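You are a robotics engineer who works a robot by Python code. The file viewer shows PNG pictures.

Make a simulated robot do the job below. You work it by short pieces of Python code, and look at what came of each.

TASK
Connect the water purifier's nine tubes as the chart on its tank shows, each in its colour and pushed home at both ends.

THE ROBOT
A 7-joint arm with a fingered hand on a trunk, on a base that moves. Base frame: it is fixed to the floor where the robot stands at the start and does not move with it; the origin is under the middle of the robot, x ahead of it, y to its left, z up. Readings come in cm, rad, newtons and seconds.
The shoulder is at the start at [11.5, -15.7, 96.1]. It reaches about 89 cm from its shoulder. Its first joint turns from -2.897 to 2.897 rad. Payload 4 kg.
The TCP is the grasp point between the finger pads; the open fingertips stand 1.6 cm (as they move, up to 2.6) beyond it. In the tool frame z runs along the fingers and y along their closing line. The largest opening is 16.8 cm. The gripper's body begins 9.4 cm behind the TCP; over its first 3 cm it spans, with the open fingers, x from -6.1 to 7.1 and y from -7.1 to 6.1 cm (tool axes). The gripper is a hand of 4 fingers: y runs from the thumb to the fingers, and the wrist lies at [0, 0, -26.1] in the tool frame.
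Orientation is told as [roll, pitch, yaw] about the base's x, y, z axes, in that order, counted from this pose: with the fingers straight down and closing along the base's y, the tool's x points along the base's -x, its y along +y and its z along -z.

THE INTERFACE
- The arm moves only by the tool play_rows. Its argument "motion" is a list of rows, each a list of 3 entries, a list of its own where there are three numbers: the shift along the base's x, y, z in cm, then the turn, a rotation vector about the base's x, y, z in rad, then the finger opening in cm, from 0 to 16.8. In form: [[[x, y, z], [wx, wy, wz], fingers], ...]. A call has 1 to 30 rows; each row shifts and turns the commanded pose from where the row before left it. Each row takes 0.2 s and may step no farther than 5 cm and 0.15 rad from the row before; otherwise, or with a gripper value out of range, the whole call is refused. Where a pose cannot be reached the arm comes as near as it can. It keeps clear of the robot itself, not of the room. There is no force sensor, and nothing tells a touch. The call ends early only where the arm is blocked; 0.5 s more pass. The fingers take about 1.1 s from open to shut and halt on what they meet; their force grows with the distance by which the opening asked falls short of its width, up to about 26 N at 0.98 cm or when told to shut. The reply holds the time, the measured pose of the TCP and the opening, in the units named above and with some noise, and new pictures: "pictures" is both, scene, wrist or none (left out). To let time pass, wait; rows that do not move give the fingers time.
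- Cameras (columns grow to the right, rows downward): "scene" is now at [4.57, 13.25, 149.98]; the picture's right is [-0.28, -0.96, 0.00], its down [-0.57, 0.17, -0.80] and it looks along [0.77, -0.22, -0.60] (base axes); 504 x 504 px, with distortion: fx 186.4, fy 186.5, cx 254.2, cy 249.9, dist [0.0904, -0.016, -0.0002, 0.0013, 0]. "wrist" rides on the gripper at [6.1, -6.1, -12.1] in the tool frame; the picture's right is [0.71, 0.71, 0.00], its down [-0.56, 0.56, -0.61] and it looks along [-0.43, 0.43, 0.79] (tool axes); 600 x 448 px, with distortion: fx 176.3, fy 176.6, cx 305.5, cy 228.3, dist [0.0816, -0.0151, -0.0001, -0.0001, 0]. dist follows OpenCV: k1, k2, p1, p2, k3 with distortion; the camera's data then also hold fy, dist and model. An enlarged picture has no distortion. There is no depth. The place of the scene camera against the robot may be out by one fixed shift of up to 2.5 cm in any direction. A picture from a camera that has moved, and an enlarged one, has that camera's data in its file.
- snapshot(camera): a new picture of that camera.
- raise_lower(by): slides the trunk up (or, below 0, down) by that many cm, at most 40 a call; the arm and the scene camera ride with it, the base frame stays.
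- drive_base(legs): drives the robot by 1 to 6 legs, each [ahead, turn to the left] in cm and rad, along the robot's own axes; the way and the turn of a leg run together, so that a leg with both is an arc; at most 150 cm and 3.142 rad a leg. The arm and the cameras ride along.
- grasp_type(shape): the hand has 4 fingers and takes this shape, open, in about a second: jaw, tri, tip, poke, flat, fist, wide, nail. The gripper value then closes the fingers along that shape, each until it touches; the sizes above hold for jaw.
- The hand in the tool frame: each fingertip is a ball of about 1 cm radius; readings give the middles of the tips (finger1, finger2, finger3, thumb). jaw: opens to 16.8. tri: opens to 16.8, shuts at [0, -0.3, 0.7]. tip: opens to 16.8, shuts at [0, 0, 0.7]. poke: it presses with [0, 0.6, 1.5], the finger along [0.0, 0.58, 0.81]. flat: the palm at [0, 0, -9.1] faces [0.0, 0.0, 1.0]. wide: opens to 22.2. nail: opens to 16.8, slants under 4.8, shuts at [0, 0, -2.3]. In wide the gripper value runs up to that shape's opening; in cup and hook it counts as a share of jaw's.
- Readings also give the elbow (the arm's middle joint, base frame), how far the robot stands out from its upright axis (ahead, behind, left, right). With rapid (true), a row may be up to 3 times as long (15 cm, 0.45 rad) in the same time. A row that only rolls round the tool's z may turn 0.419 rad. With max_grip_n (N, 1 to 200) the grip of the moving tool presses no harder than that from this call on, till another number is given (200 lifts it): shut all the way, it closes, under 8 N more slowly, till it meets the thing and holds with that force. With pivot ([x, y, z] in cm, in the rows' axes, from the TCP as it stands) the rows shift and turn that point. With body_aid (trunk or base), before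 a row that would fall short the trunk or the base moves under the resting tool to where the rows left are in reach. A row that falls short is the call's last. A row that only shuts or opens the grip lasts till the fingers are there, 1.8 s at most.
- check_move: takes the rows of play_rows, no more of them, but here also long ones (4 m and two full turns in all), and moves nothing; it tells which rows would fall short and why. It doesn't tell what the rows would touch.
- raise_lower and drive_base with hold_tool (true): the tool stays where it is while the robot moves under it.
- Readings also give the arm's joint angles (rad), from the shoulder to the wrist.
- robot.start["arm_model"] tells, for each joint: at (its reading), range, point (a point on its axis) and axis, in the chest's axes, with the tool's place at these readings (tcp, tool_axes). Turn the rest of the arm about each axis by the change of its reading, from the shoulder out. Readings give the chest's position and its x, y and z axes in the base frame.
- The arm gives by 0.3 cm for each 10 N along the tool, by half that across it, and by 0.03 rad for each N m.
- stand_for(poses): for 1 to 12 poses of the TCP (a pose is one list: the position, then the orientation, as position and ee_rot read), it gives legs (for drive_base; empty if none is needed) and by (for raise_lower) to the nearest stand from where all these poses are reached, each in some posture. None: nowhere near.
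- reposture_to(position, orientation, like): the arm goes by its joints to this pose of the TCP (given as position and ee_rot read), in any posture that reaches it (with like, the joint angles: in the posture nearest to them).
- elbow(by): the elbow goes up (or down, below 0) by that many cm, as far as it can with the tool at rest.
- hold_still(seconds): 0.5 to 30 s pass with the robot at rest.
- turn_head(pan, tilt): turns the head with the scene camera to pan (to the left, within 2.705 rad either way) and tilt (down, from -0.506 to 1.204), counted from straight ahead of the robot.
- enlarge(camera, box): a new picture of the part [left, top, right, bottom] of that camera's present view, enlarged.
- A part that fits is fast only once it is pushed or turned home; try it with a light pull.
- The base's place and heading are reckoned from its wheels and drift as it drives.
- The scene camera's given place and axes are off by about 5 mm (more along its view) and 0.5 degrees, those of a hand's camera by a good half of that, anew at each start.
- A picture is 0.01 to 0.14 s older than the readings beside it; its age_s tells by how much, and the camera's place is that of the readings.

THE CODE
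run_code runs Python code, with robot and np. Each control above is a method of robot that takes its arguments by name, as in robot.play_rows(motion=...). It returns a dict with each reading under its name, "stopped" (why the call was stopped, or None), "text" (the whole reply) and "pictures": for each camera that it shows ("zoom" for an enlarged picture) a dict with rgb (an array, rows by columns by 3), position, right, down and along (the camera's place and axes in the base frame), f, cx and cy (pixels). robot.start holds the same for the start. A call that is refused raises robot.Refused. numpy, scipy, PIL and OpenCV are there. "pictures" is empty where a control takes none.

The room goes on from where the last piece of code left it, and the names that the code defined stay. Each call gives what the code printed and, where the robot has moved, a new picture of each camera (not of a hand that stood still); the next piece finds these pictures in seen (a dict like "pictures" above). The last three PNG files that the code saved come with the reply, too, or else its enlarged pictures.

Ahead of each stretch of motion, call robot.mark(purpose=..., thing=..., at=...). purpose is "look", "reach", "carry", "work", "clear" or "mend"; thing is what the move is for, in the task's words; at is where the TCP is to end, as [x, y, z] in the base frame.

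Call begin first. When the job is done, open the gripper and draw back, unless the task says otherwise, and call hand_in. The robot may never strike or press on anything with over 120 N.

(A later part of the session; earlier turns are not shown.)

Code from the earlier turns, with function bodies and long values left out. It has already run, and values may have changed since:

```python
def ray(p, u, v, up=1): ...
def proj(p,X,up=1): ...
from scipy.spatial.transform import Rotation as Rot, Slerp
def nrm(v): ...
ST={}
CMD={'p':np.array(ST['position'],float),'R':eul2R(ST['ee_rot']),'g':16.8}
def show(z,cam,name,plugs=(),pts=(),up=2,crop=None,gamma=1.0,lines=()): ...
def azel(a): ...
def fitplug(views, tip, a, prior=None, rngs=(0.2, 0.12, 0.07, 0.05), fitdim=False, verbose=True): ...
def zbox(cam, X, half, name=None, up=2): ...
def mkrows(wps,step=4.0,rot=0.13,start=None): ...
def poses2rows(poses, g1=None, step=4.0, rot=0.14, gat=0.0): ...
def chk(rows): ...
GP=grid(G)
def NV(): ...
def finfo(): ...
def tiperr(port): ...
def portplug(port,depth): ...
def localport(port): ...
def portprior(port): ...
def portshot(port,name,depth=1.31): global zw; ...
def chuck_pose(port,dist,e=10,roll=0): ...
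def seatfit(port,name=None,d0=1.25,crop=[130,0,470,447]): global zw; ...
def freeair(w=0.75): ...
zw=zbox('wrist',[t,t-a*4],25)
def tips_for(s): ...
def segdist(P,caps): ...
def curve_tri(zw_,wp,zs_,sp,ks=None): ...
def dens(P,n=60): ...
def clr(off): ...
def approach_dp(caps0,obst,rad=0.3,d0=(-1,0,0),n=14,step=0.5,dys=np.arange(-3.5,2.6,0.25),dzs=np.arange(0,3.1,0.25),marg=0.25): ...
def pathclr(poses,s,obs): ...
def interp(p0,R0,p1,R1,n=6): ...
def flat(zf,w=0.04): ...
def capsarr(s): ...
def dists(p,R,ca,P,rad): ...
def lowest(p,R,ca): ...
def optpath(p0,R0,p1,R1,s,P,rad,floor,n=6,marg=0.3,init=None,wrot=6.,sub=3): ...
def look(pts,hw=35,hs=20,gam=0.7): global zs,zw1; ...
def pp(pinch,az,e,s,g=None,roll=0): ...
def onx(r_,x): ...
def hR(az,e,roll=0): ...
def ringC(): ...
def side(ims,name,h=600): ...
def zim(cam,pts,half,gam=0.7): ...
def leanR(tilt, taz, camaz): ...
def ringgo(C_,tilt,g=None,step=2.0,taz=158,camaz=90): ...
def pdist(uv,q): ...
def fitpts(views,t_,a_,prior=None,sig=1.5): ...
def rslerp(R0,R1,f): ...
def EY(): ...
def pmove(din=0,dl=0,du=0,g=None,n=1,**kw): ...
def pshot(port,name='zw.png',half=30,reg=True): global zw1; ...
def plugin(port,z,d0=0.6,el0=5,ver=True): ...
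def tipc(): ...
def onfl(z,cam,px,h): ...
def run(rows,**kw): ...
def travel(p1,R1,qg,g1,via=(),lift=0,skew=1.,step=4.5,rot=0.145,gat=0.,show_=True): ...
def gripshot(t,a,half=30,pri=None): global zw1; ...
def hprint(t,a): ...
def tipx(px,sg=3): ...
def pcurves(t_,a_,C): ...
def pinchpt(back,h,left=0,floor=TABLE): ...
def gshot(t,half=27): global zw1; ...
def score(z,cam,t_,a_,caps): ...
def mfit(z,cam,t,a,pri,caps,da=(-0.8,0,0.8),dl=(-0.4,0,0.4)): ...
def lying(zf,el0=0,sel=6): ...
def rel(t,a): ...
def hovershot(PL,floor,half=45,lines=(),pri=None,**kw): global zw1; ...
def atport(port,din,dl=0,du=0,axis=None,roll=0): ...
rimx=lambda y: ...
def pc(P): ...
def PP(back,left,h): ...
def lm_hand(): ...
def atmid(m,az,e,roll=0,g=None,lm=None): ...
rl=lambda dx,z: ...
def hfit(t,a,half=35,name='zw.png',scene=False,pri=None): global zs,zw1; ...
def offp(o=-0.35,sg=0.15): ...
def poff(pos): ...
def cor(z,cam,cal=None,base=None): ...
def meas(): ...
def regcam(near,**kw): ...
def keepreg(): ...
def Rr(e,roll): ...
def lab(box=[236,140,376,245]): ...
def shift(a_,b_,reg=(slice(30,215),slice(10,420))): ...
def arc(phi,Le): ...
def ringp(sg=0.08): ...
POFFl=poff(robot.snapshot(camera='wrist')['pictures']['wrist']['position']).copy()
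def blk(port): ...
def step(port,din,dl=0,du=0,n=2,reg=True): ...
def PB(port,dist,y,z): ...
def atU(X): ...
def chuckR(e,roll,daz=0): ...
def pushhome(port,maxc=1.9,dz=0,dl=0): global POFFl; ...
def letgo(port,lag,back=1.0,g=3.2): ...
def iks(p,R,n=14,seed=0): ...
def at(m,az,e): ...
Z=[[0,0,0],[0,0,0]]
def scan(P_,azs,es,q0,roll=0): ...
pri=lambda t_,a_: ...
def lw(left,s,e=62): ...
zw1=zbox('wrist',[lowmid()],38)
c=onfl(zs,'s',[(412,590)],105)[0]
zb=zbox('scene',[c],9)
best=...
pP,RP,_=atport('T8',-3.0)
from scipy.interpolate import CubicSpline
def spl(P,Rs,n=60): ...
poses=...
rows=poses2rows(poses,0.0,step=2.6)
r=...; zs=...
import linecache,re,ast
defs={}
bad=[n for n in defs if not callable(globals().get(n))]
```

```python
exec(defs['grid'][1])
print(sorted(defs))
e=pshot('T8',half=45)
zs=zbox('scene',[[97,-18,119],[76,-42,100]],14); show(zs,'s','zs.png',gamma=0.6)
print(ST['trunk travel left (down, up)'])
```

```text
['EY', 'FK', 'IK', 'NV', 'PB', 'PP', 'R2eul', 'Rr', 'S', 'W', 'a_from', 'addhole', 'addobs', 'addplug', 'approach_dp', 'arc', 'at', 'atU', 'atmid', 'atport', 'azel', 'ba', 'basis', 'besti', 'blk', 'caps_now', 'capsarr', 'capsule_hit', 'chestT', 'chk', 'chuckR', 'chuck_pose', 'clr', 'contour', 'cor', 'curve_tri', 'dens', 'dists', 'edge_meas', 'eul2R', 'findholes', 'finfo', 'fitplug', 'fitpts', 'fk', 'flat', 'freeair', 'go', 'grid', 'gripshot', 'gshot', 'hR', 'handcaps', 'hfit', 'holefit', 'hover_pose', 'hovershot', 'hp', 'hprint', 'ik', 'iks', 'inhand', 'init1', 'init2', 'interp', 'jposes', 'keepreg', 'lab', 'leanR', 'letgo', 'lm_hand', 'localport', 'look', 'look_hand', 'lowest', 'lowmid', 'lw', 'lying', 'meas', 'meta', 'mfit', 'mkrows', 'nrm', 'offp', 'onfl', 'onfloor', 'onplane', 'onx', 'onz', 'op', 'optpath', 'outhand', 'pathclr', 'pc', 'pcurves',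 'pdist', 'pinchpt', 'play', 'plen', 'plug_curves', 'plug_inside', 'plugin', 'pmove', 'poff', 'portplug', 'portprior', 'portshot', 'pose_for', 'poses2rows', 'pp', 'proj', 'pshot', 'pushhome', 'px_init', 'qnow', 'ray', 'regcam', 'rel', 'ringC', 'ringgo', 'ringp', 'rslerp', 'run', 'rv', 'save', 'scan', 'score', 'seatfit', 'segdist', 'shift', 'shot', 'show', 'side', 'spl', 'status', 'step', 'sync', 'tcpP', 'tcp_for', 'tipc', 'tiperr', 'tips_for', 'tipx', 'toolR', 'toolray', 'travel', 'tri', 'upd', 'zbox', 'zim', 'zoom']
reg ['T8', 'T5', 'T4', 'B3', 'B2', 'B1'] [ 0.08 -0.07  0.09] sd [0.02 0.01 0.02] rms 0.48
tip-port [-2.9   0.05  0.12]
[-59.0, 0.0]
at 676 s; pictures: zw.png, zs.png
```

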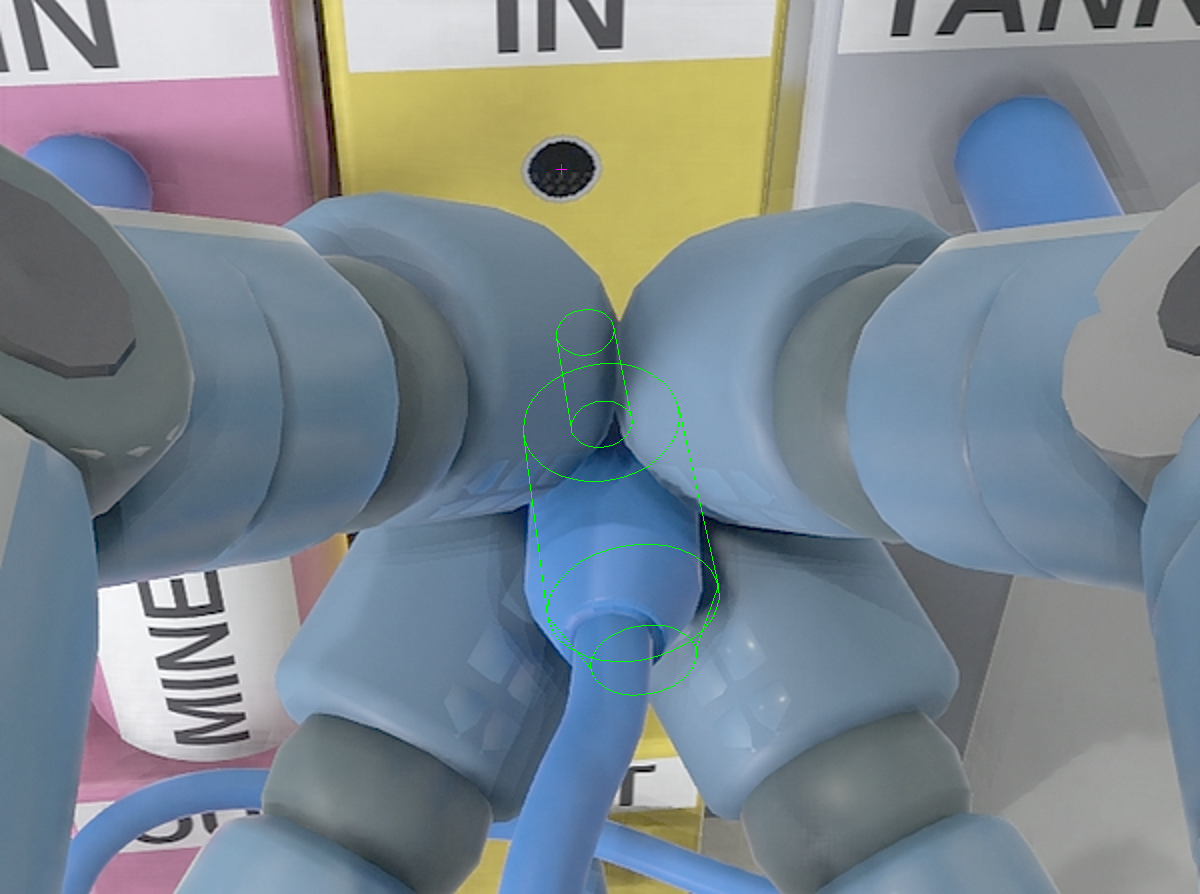

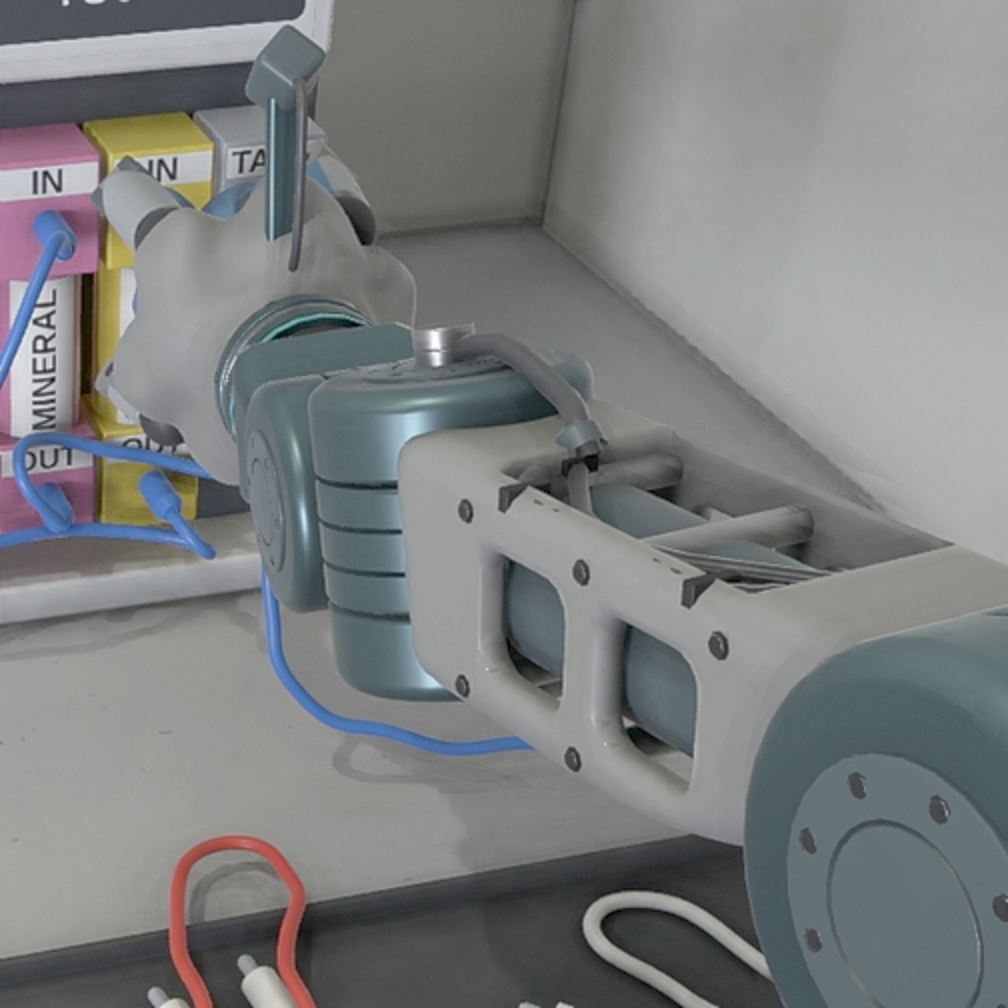

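```python
gshot(tipc(),27)
```

```text
at 679 s; pictures: zw.png
```

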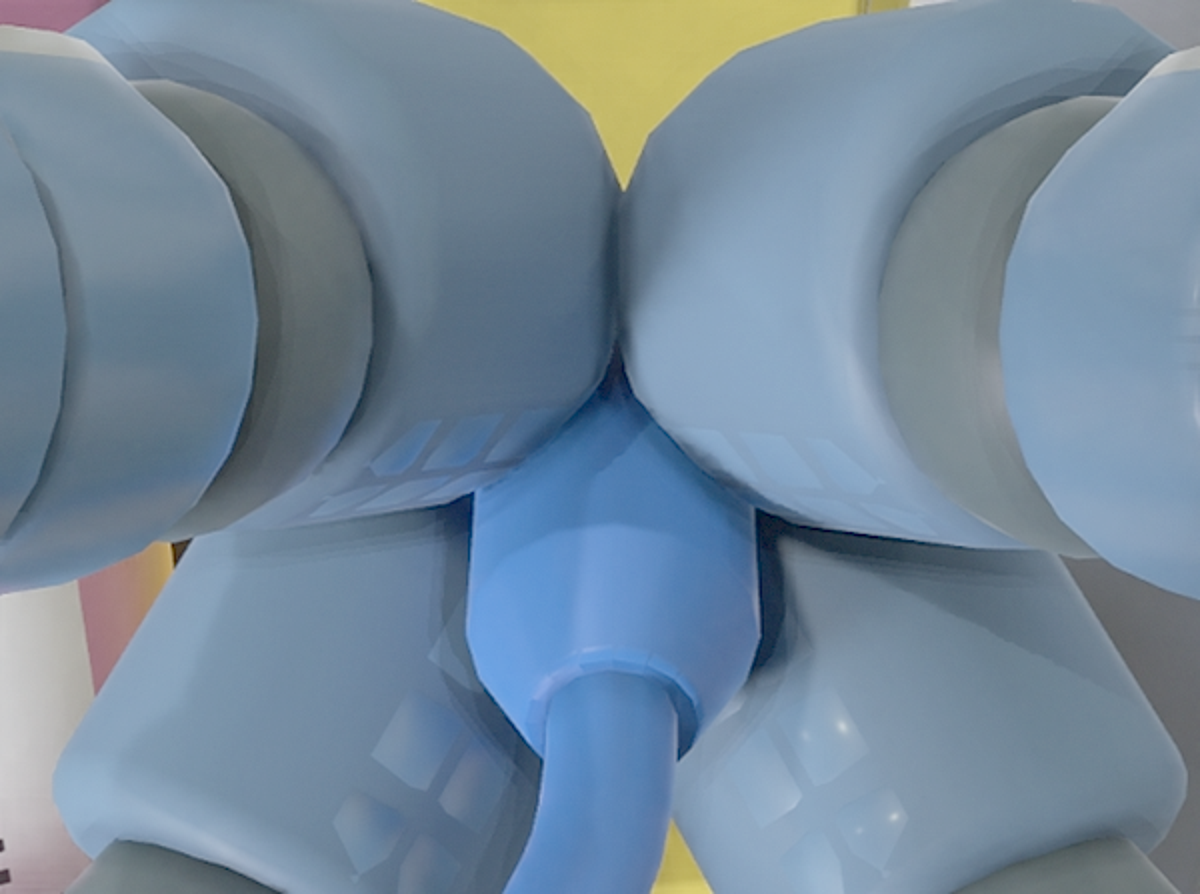

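```python
pts=[('end',(613,647)),('end',(563,664)),('end',(665,664)),('end',(528,720)),('end',(698,722)),('endf',(541,755)),('endf',(682,757)),('rear',(610,521)),('rear',(530,545)),('rear',(700,548)),('side',(473,510)),('side',(467,620)),('side',(755,520)),('side',(760,625)),('cone',(490,693)),('cone',(735,700))]
p,R=meas(); a0=R[:,2]; t0=tipc()+a0*2.25
t,a=fitpts([(zw1,'w',pts)],t0,a0,prior=ringp(0.06),sig=2)
h=hprint(t,a); print('ring back',(t-tipc())@a)
show(zw1,'w','zw.png',[(t,a)],gamma=0.5)
```

```text
fit [ 95.83 -18.44 119.03] [-8.9 -7.2] res [-1.8  0.9  0.5  2.3  2.5  1.1  1.7 -0.4  1.3  1.8  1.4  0.9 -1.2 -0.7  0.2 -1.4  0.1  1.4 -0.8] sd [0.04 0.02 0.06] [0.33 0.7 ]
back 2.22 left 0.05 up -0.87 tip uwz [-0.06 -0.    2.61] theta 1.4 lat -0.1
ring back 2.1968289464292674
at 682 s; pictures: zw.png
```

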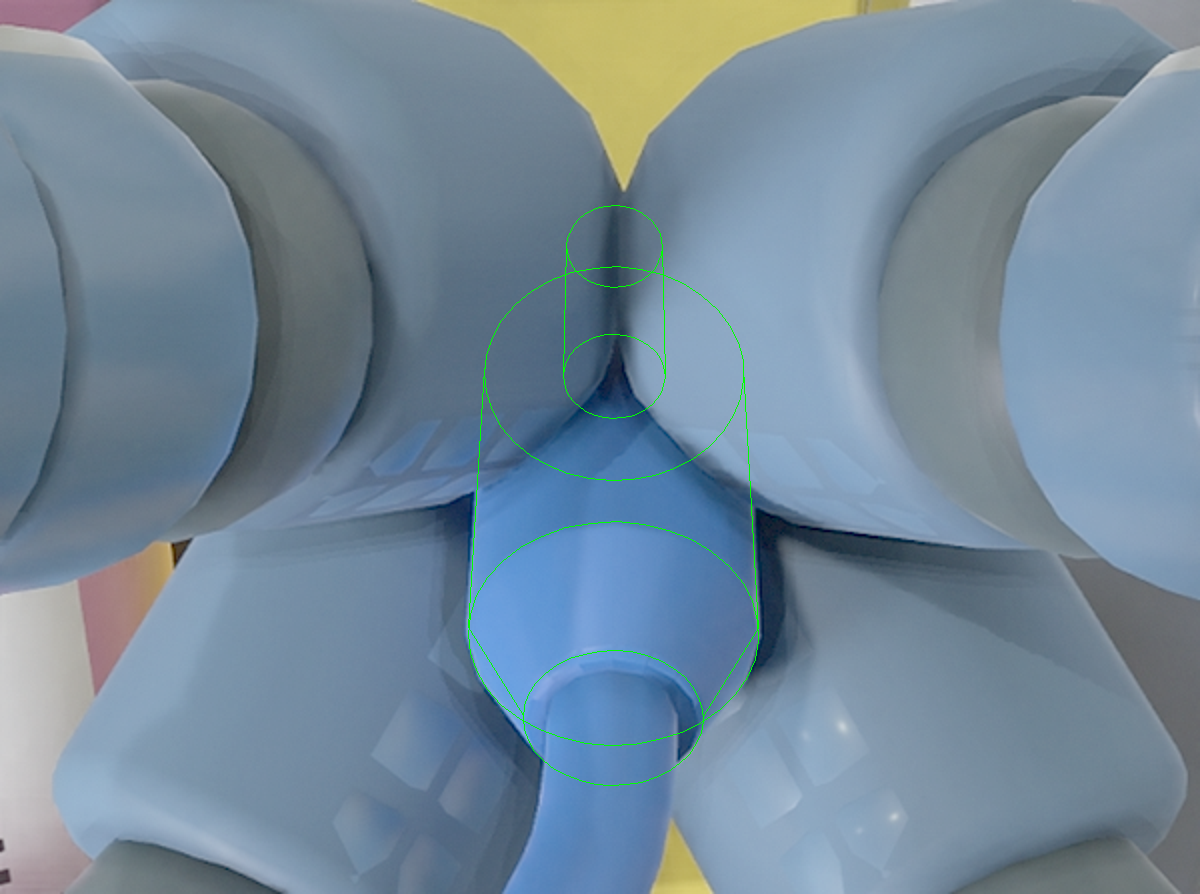

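```python
HAND=h; OFFS=meas()[0]-CMD['p']
pP,RP,_=atport('T8',-0.45)
robot.mark(purpose='work',thing='blue tube',at=(pP+NV()*1.7).tolist())
r=run(mkrows([(pP,RP,0.0)],step=0.8,rot=0.05)+[Z+[0.0]],max_grip_n=200)
e=pshot('T8',half=32)
```

```text
t 685.6 stop None cmd [ 95.65 -18.33 118.76] read-cmd [-0.05  0.14  0.66] g 1.76 q [ 1.33 -1.31  0.63  1.39  0.   -0.42  2.36]
   err [0.01 0.18 0.62] [-0.    0.    0.01]
reg ['T5', 'T4', 'T3', 'B3', 'B2', 'B1'] [0.2  0.01 0.05] sd [0.05 0.06 0.04] rms 0.59
tip-port [-0.34  0.09  0.16]
at 688 s; pictures: scene, wrist, zw.png
```

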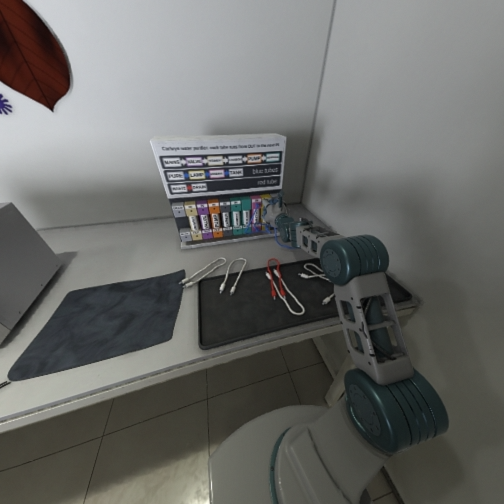

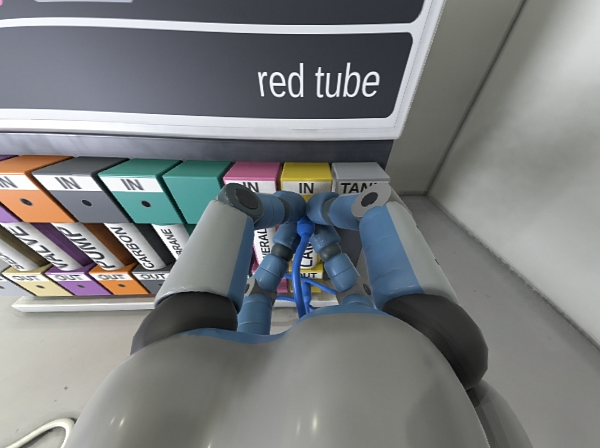

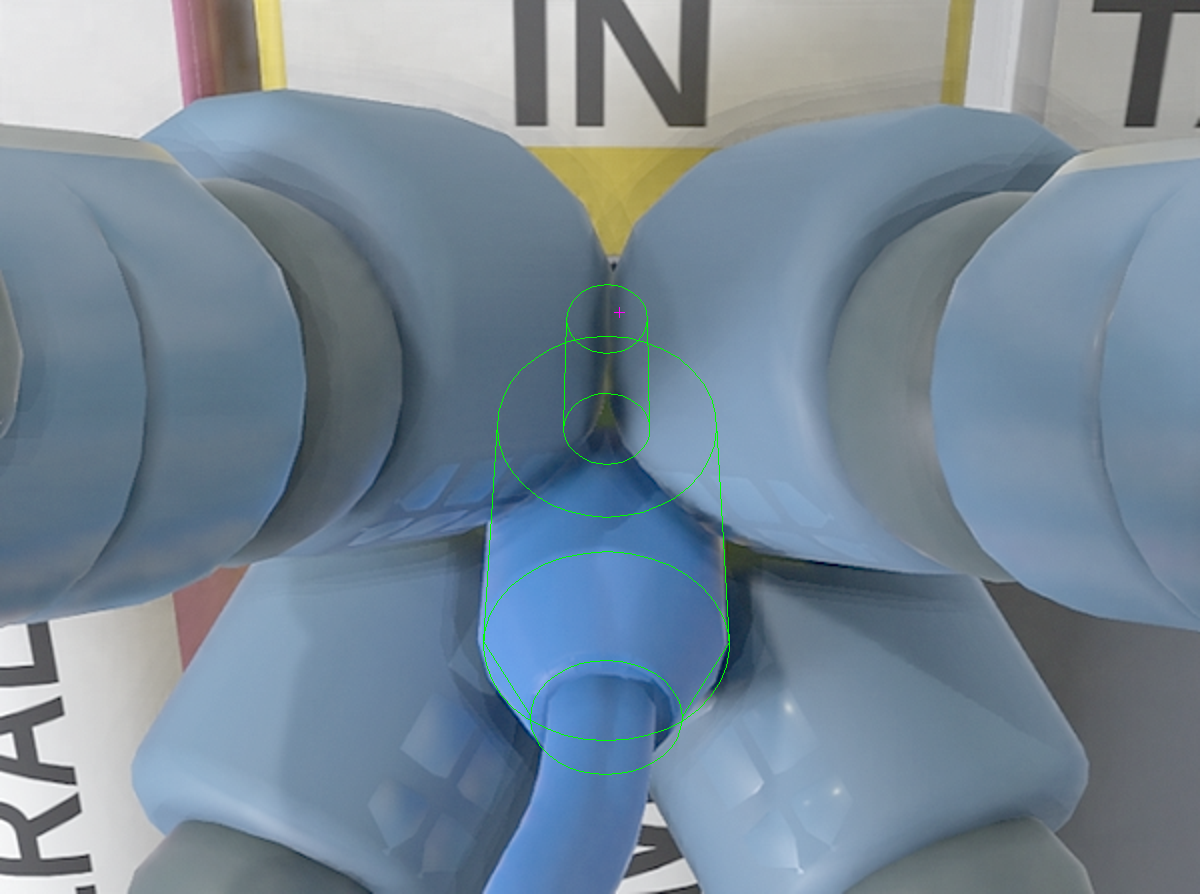

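```python
p0=meas()[0].copy(); c0=CMD['p'].copy()
def feed(port,din,dl=0,du=0,n=2):
    e_=step(port,din,dl,du,n=n); print('   cmd %.2f adv %.2f'%((CMD['p']-c0)@NV(),(meas()[0]-p0)@NV())); return e_
e=feed('T8',0.2,-0.06,-0.15,n=1)
e=feed('T8',0.55,-e[1]*0.7+0.02,-e[2]*0.7)
e=pshot('T8',half=32,reg=False)
```

```text
tip [-0.16  0.03  0.02] lag [0.19 0.2  0.69] g 1.81
   cmd 0.20 adv 0.18
tip [ 0.23 -0.1  -0.05] lag [0.03 0.07 0.63] g 1.81
   cmd 0.75 adv 0.58
tip-port [ 0.23 -0.1  -0.05]
at 696 s; pictures: scene, wrist, zw.png
```

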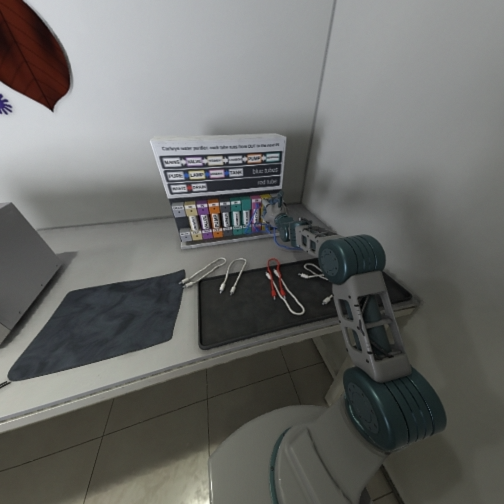

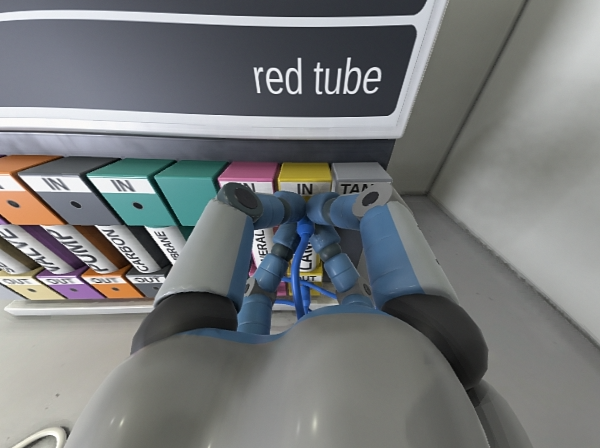

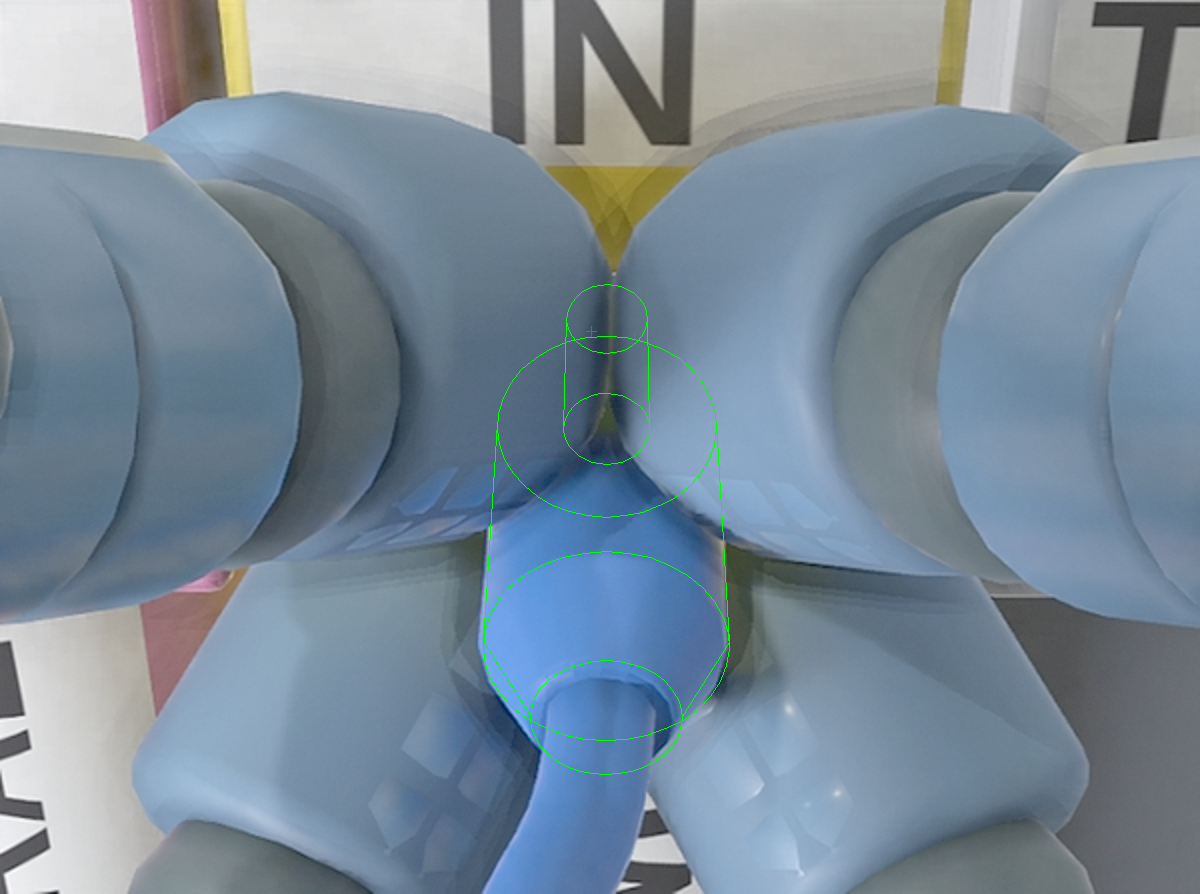

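```python
e=feed('T8',0.05,0.11,0.03,n=1)
e=feed('T8',0.35,-e[1]*0.5,-e[2]*0.5)
e=pshot('T8',half=32,reg=False)
```

```text
tip [ 0.35  0.12 -0.07] lag [0.1  0.18 0.59] g 1.83
   cmd 0.80 adv 0.69
tip [ 0.62  0.04 -0.21] lag [0.02 0.16 0.42] g 1.84
   cmd 1.15 adv 0.96
tip-port [ 0.62  0.04 -0.21]
at 702 s; pictures: scene, wrist, zw.png
```

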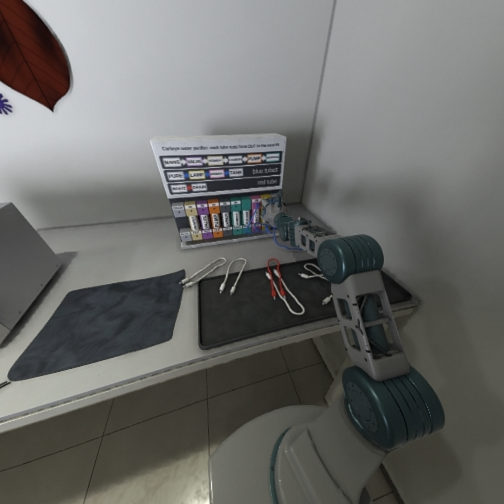

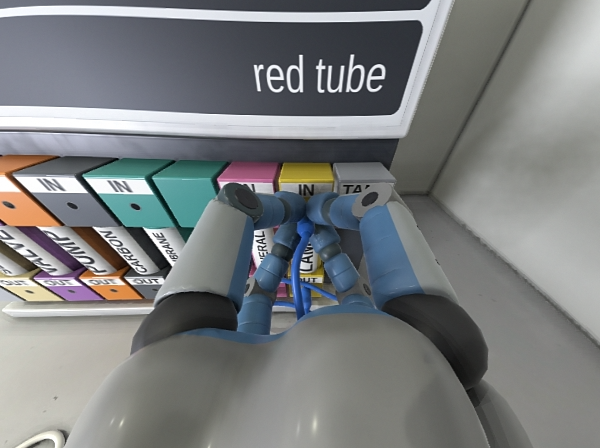

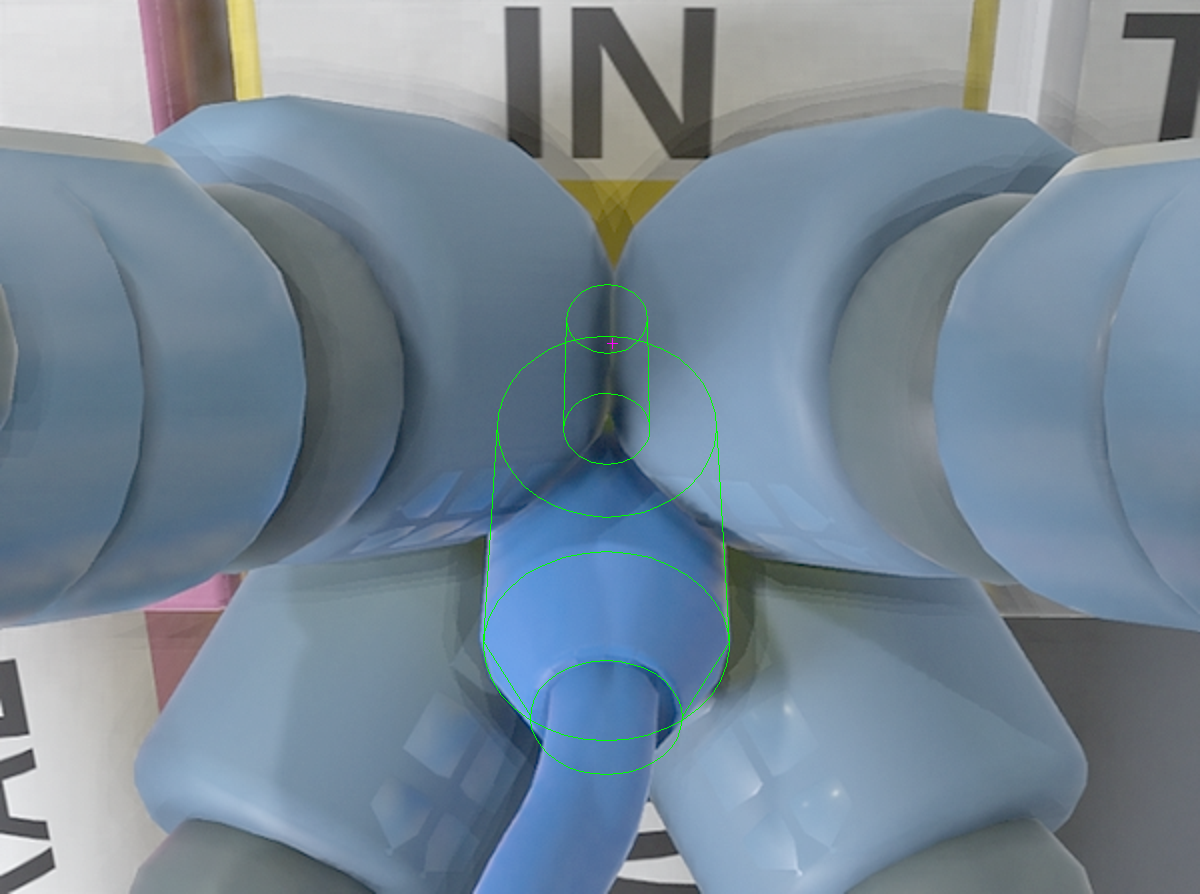

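```python
THING='blue tube'
lag=pushhome('T8',dz=0.17,dl=-0.02)
e=pshot('T8',half=32)
```

```text
ring [-1.64  0.09 -0.11] g 1.84
cmd 0.70 adv 0.46 lag 0.24 ring [-1.18  0.14 -0.03] g 1.84
cmd 1.05 adv 0.51 lag 0.54 ring [-1.14  0.03 -0.11] g 1.89
cmd 1.35 adv 0.78 lag 0.57 ring [-0.87  0.05 -0.15] g 1.91
cmd 1.65 adv 0.99 lag 0.66 ring [-0.66  0.12 -0.05] g 1.92
cmd 1.90 adv 1.13 lag 0.77 ring [-0.52  0.07  0.17] g 1.92
reg ['T5', 'T4', 'B3', 'B2', 'B1'] [ 0.02  0.17 -0.33] sd [0.06 0.11 0.07] rms 1.86
tip-port [ 1.66  0.2  -0.28]
at 706 s; pictures: scene, wrist, a.png, zw.png
```

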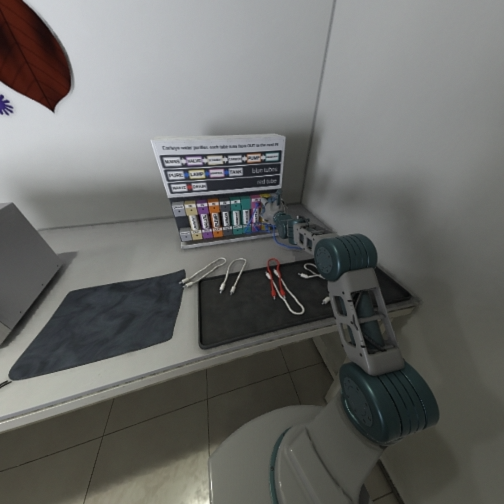

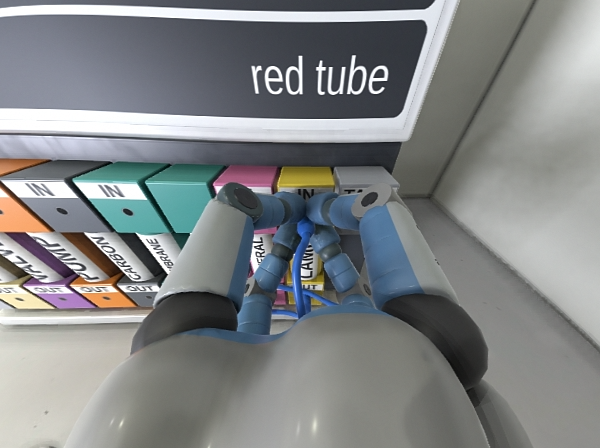

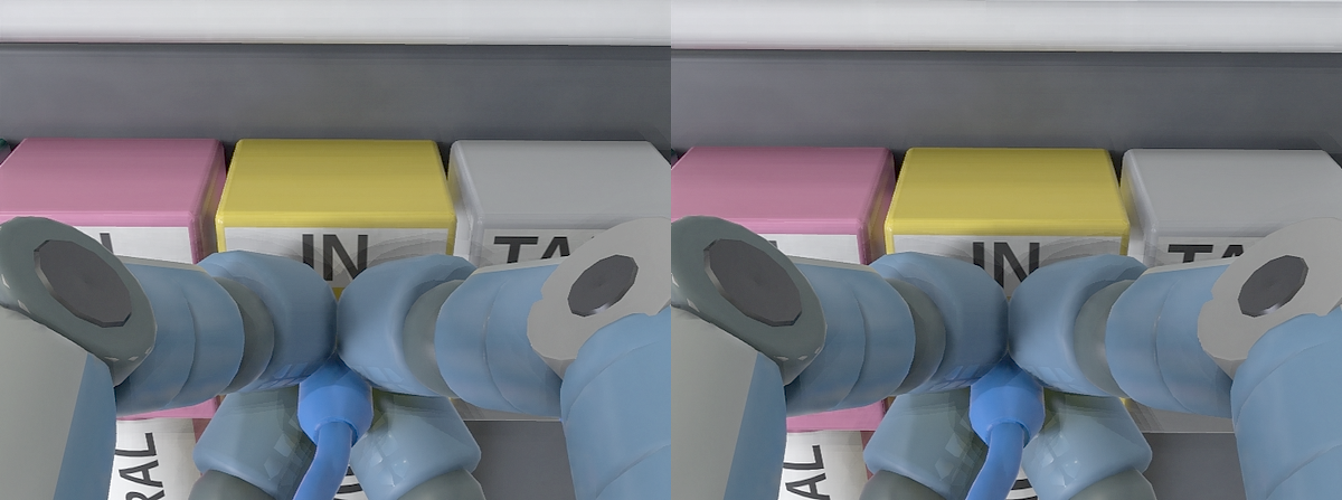

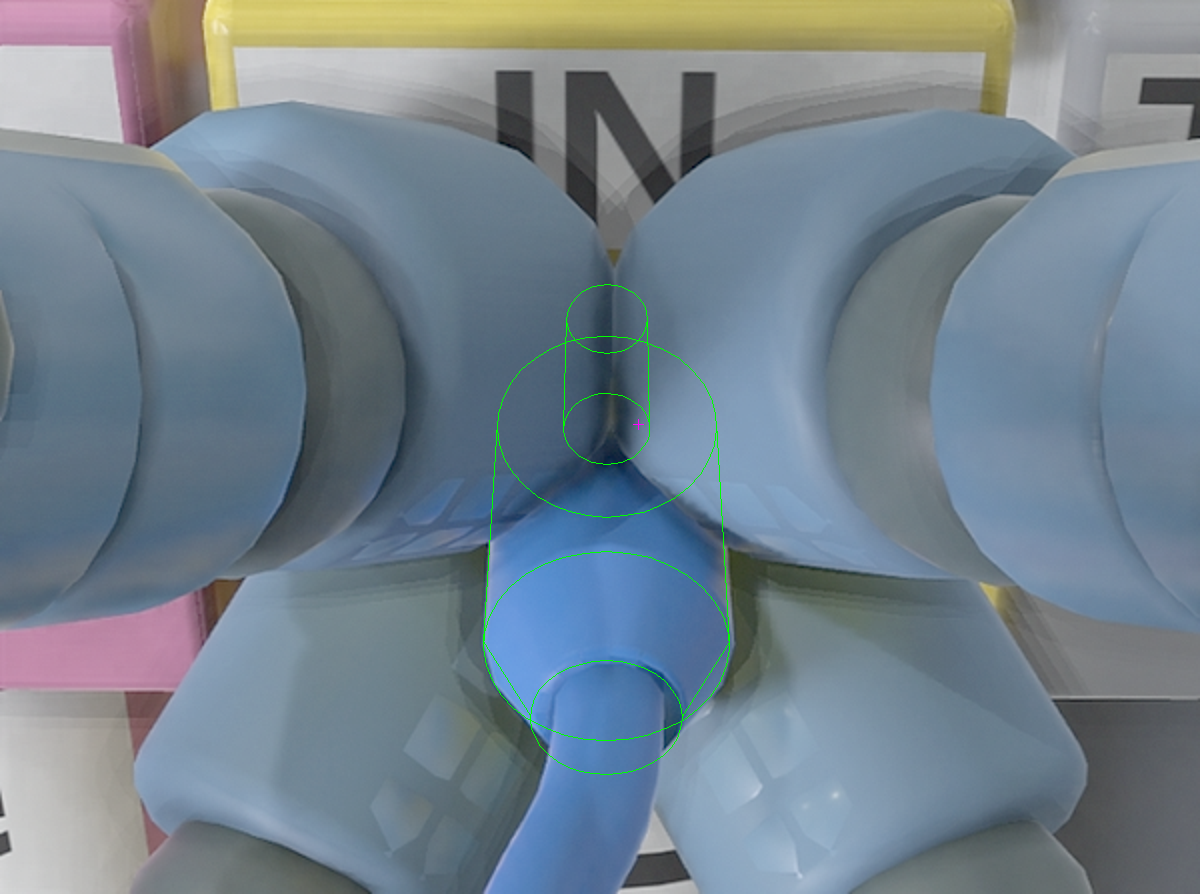

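```python
pmove(-0.45,0,-0.1,n=2,quiet=True)
d=letgo('T8',0.6)
```

```text
reg ['T5', 'T4', 'T3', 'B3', 'B2', 'B1'] [ 0.2  -0.02  0.09] sd [0.04 0.06 0.04] rms 0.63
T8 depth 1.26 gap 0.05
at 710 s; pictures: scene, wrist, zw.png
```

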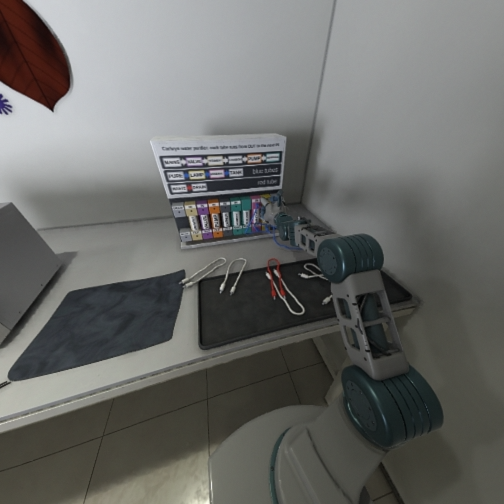

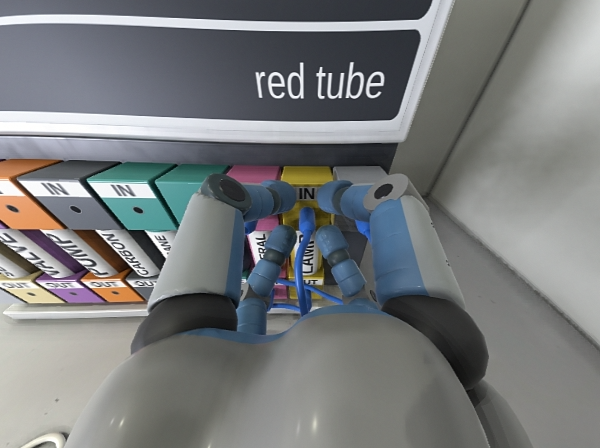

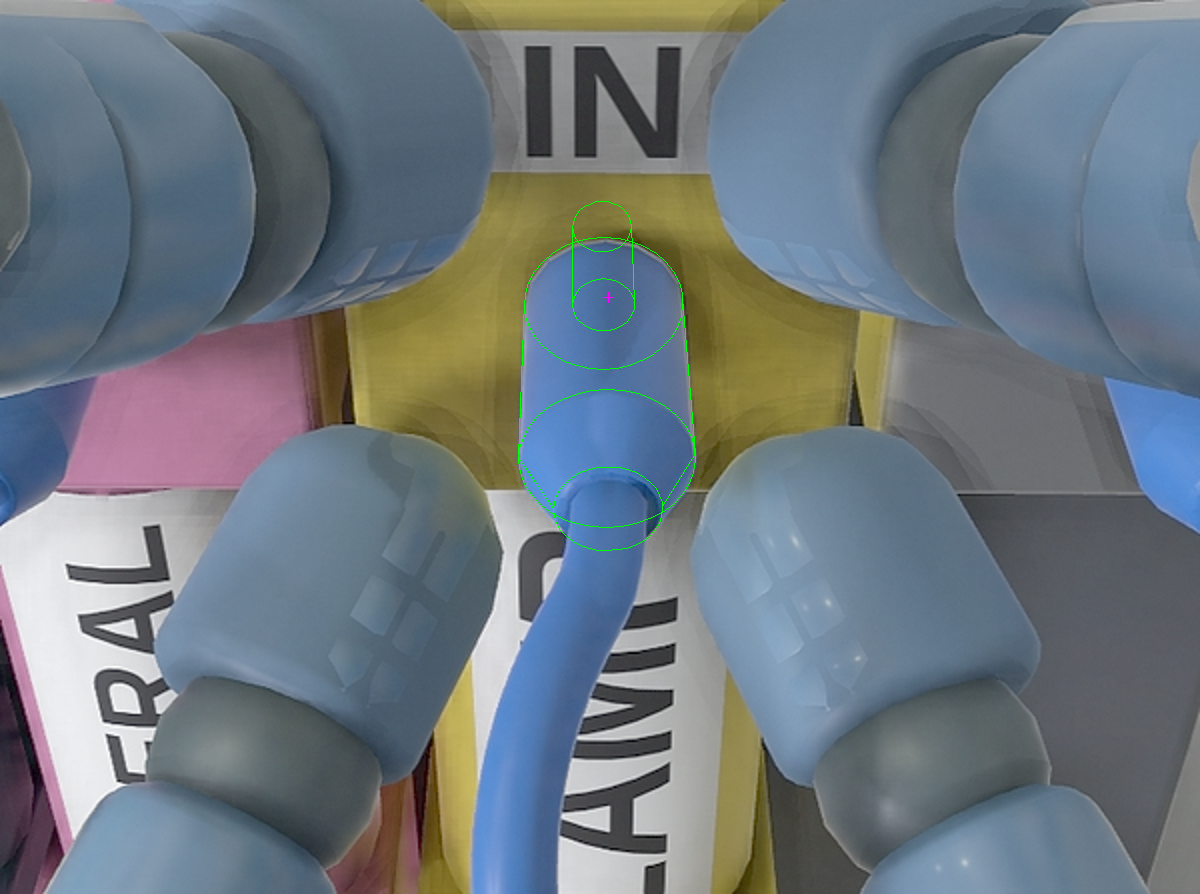

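```python
zc=cor(zw,'w')
def onface(zc,u,v,port):
    o,d=ray(zc,u,v,2); s=((GP[port]-o)@NV())/(d@NV()); X=o+d*s-GP[port]; return np.array([X@EY(),X[2]])
print('label bottom',onface(zc,605,173,'T8'),'label top',onface(zc,605,31,'T8'),'block bottom',onface(zc,505,490,'T8'),'sides',onface(zc,352,360,'T8'),onface(zc,855,360,'T8'))
zq=zbox('wrist',[GP['T5']],30); zc5=cor(zq,'w'); show(zq,'w','a.png',pts=[GP['T5']],gamma=0.6)
```

```text
label bottom [0.04 1.25] label top [0.05 2.55] block bottom [ 0.98 -2.23] sides [ 2.33 -0.71] [-2.24 -0.67]
at 710 s; pictures: a.png
```

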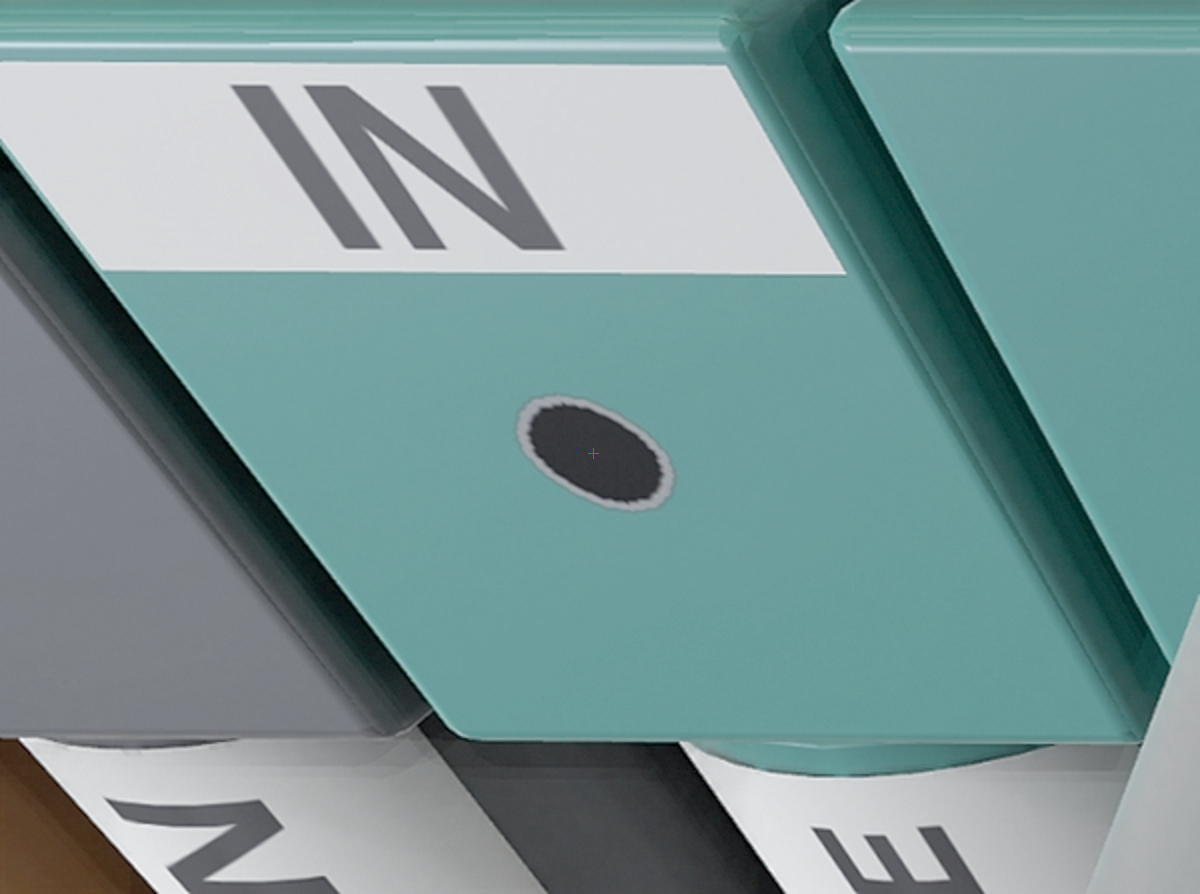

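```python
h5=onface(zc5,596,453,'T5'); print('hole',h5,'label bottom',onface(zc5,480,272,'T5')-h5,'top',onface(zc5,400,65,'T5')-h5,'block bottom',onface(zc5,600,741,'T5')-h5)
# local z offset at T8
lb5=(onface(zc5,480,272,'T5')-h5)[1]; bb5=(onface(zc5,600,741,'T5')-h5)[1]
dz=0.5*((onface(zc,605,173,'T8')[1]-lb5)+(onface(zc,505,490,'T8')[1]-bb5)); print('dz',dz)
Gp=GP['T8']+[0,0,dz]+EY()*0.045
for d_ in (1.15,1.2,1.25,1.31):
    t_=Gp+NV()*d_
    up=np.array([0,0,1.])
    print(d_,'front top',proj(zc,t_-NV()*1.31+up*0.702,2).round(0),'rear top',proj(zc,t_-NV()*3.51+up*0.702,2).round(0),'end top',proj(zc,t_-NV()*4.11+up*0.42,2).round(0))
show(zw,'w','zw.png',gamma=0.6,crop=[220,90,390,300],up=4)
```

```text
hole [-0.02  0.  ] label bottom [-0.03  1.24] top [-0.36  2.53] block bottom [ 1.25 -2.26]
dz 0.02084875861088875
1.15 front top [604. 237.] rear top [603. 391.] end top [603. 469.]
1.2 front top [604. 234.] rear top [603. 387.] end top [603. 465.]
1.25 front top [604. 231.] rear top [603. 383.] end top [603. 461.]
1.31 front top [604. 227.] rear top [603. 379.] end top [603. 456.]
at 710 s; pictures: zw.png
```

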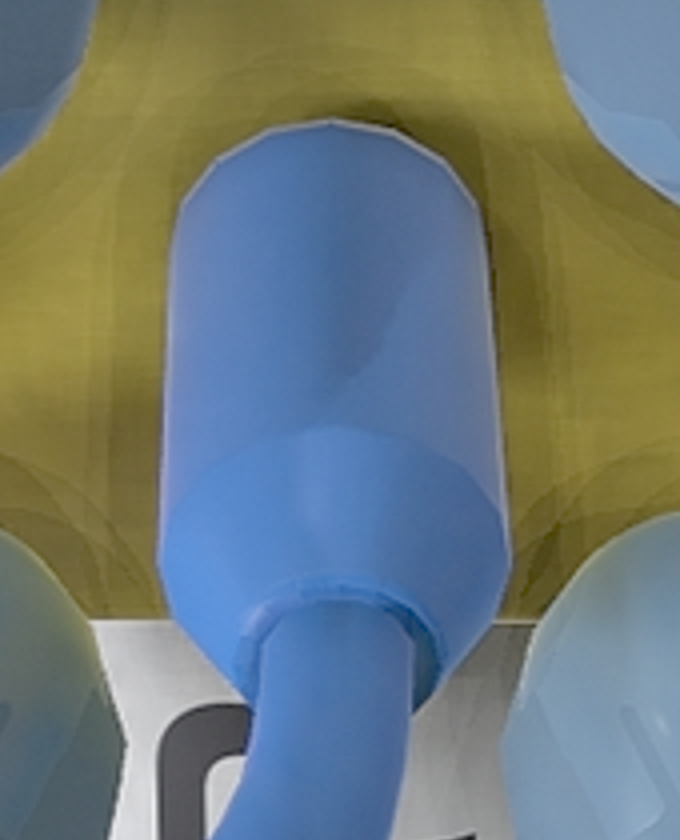

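```python
c=tipc()-GP['T8']; print('ring',c@NV(),c@EY(),c[2])
pmove(-2.0-c@NV(),0.04-c@EY(),0.0-c[2],n=1,quiet=True); regcam('T8'); c=tipc()-GP['T8']; print('ring',c@NV(),c@EY(),c[2])
def push2(port,steps,maxlag=0.72,dz=0,dl=0):
    global POFFl
    POFFl=poff(robot.snapshot(camera='wrist')['pictures']['wrist']['position']).copy()
    robot.mark(purpose='work',thing=THING,at=(CMD['p']+NV()*0.6).tolist())
    run([[[0,0,0],[0,0,0],0.0]],max_grip_n=200,quiet=True); keepreg(); p0=meas()[0]; c0=CMD['p'].copy(); print('ring',(tipc()-GP[port]).round(2),'g',ST['gripper_width'])
    for k,d in enumerate(steps):
        pmove(d,dl if k==0 else 0,dz if k==0 else 0,n=2 if d>0.45 else 1,quiet=True); keepreg(); a_=(meas()[0]-p0)@NV(); c=(CMD['p']-c0)@NV()
        print('cmd %.2f adv %.2f lag %.2f'%(c,a_,c-a_),'ring',(tipc()-GP[port]).round(2),'g',ST['gripper_width'])
        if c-a_>maxlag: break
    return c-a_
lag=push2('T8',(0.5,0.25,0.2,0.15))
```

```text
ring -1.2200080461584382 0.14386562603221226 0.16873483619538376
reg ['T5', 'T4', 'T3', 'B3', 'B2', 'B1'] [ 0.21 -0.09  0.01] sd [0.05 0.07 0.04] rms 0.72
ring -2.0220085775085717 -0.049882732321360375 -0.06572388794386086
ring [-2.    0.08 -0.06] g 0.66
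cmd 0.50 adv 0.10 lag 0.40 ring [-1.95 -0.15 -0.18] g 0.82
cmd 0.75 adv 0.27 lag 0.48 ring [-1.78 -0.05 -0.11] g 0.83
cmd 0.95 adv 0.30 lag 0.65 ring [-1.75 -0.02 -0.09] g 0.87
cmd 1.10 adv 0.32 lag 0.78 ring [-1.73 -0.02 -0.09] g 0.87
at 715 s; pictures: scene, wrist, 3084_zoom.png, 3086_zoom.png, 3088_zoom.png
```

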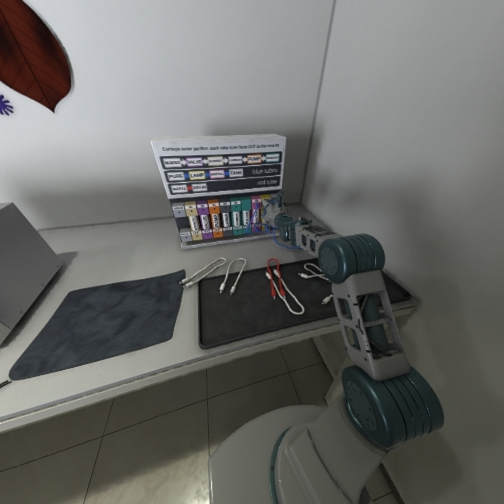

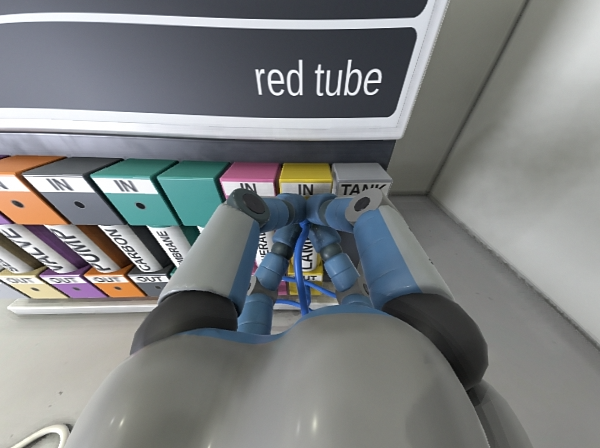

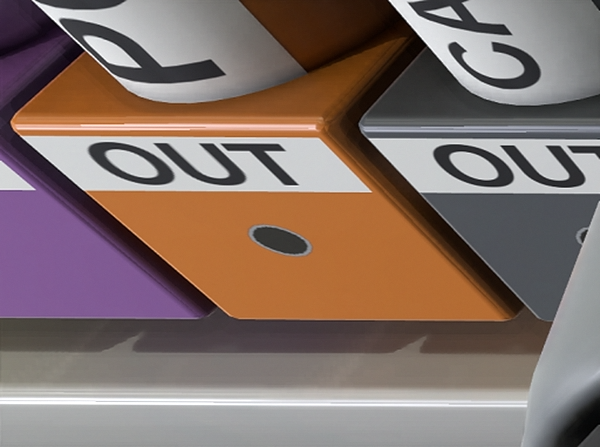

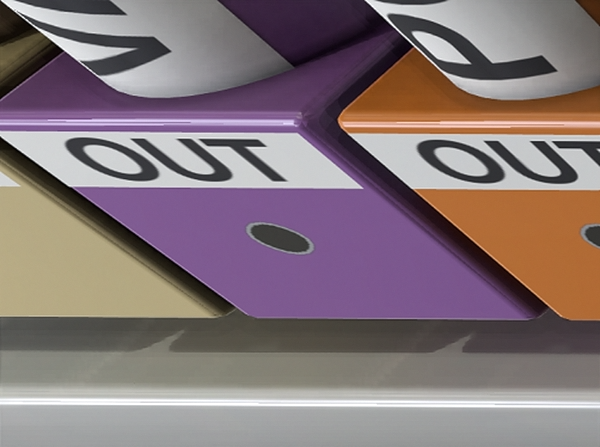

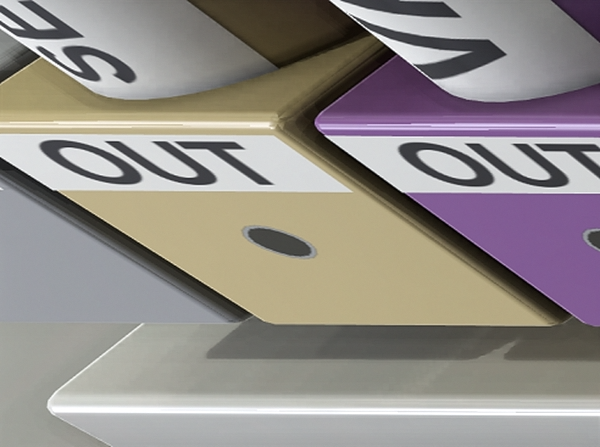

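```python
d=letgo('T8',lag,back=0.5)
zc=cor(zw,'w')
for d_ in (1.15,1.31):
    t_=GP['T8']+NV()*d_; up=np.array([0,0,1.])
    print(d_,'front top',proj(zc,t_-NV()*1.31+up*0.702,2).round(0),'rear top',proj(zc,t_-NV()*3.51+up*0.702,2).round(0),'end top',proj(zc,t_-NV()*4.11+up*0.42,2).round(0))
print('label bottom',proj(zc,GP['T8']+up*1.24,2).round(0),'block bottom',proj(zc,GP['T8']-up*2.26,2).round(0))
show(zw,'w','zw.png',gamma=0.6)
```

```text
reg ['T5', 'T4', 'T3', 'B3', 'B2', 'B1'] [0.14 0.07 0.16] sd [0.05 0.07 0.04] rms 0.68
T8 depth 1.43 gap -0.12
1.15 front top [609. 246.] rear top [605. 390.] end top [604. 466.]
1.31 front top [609. 237.] rear top [606. 378.] end top [605. 453.]
label bottom [609. 181.] block bottom [609. 506.]
at 717 s; pictures: scene, wrist, zw.png
```

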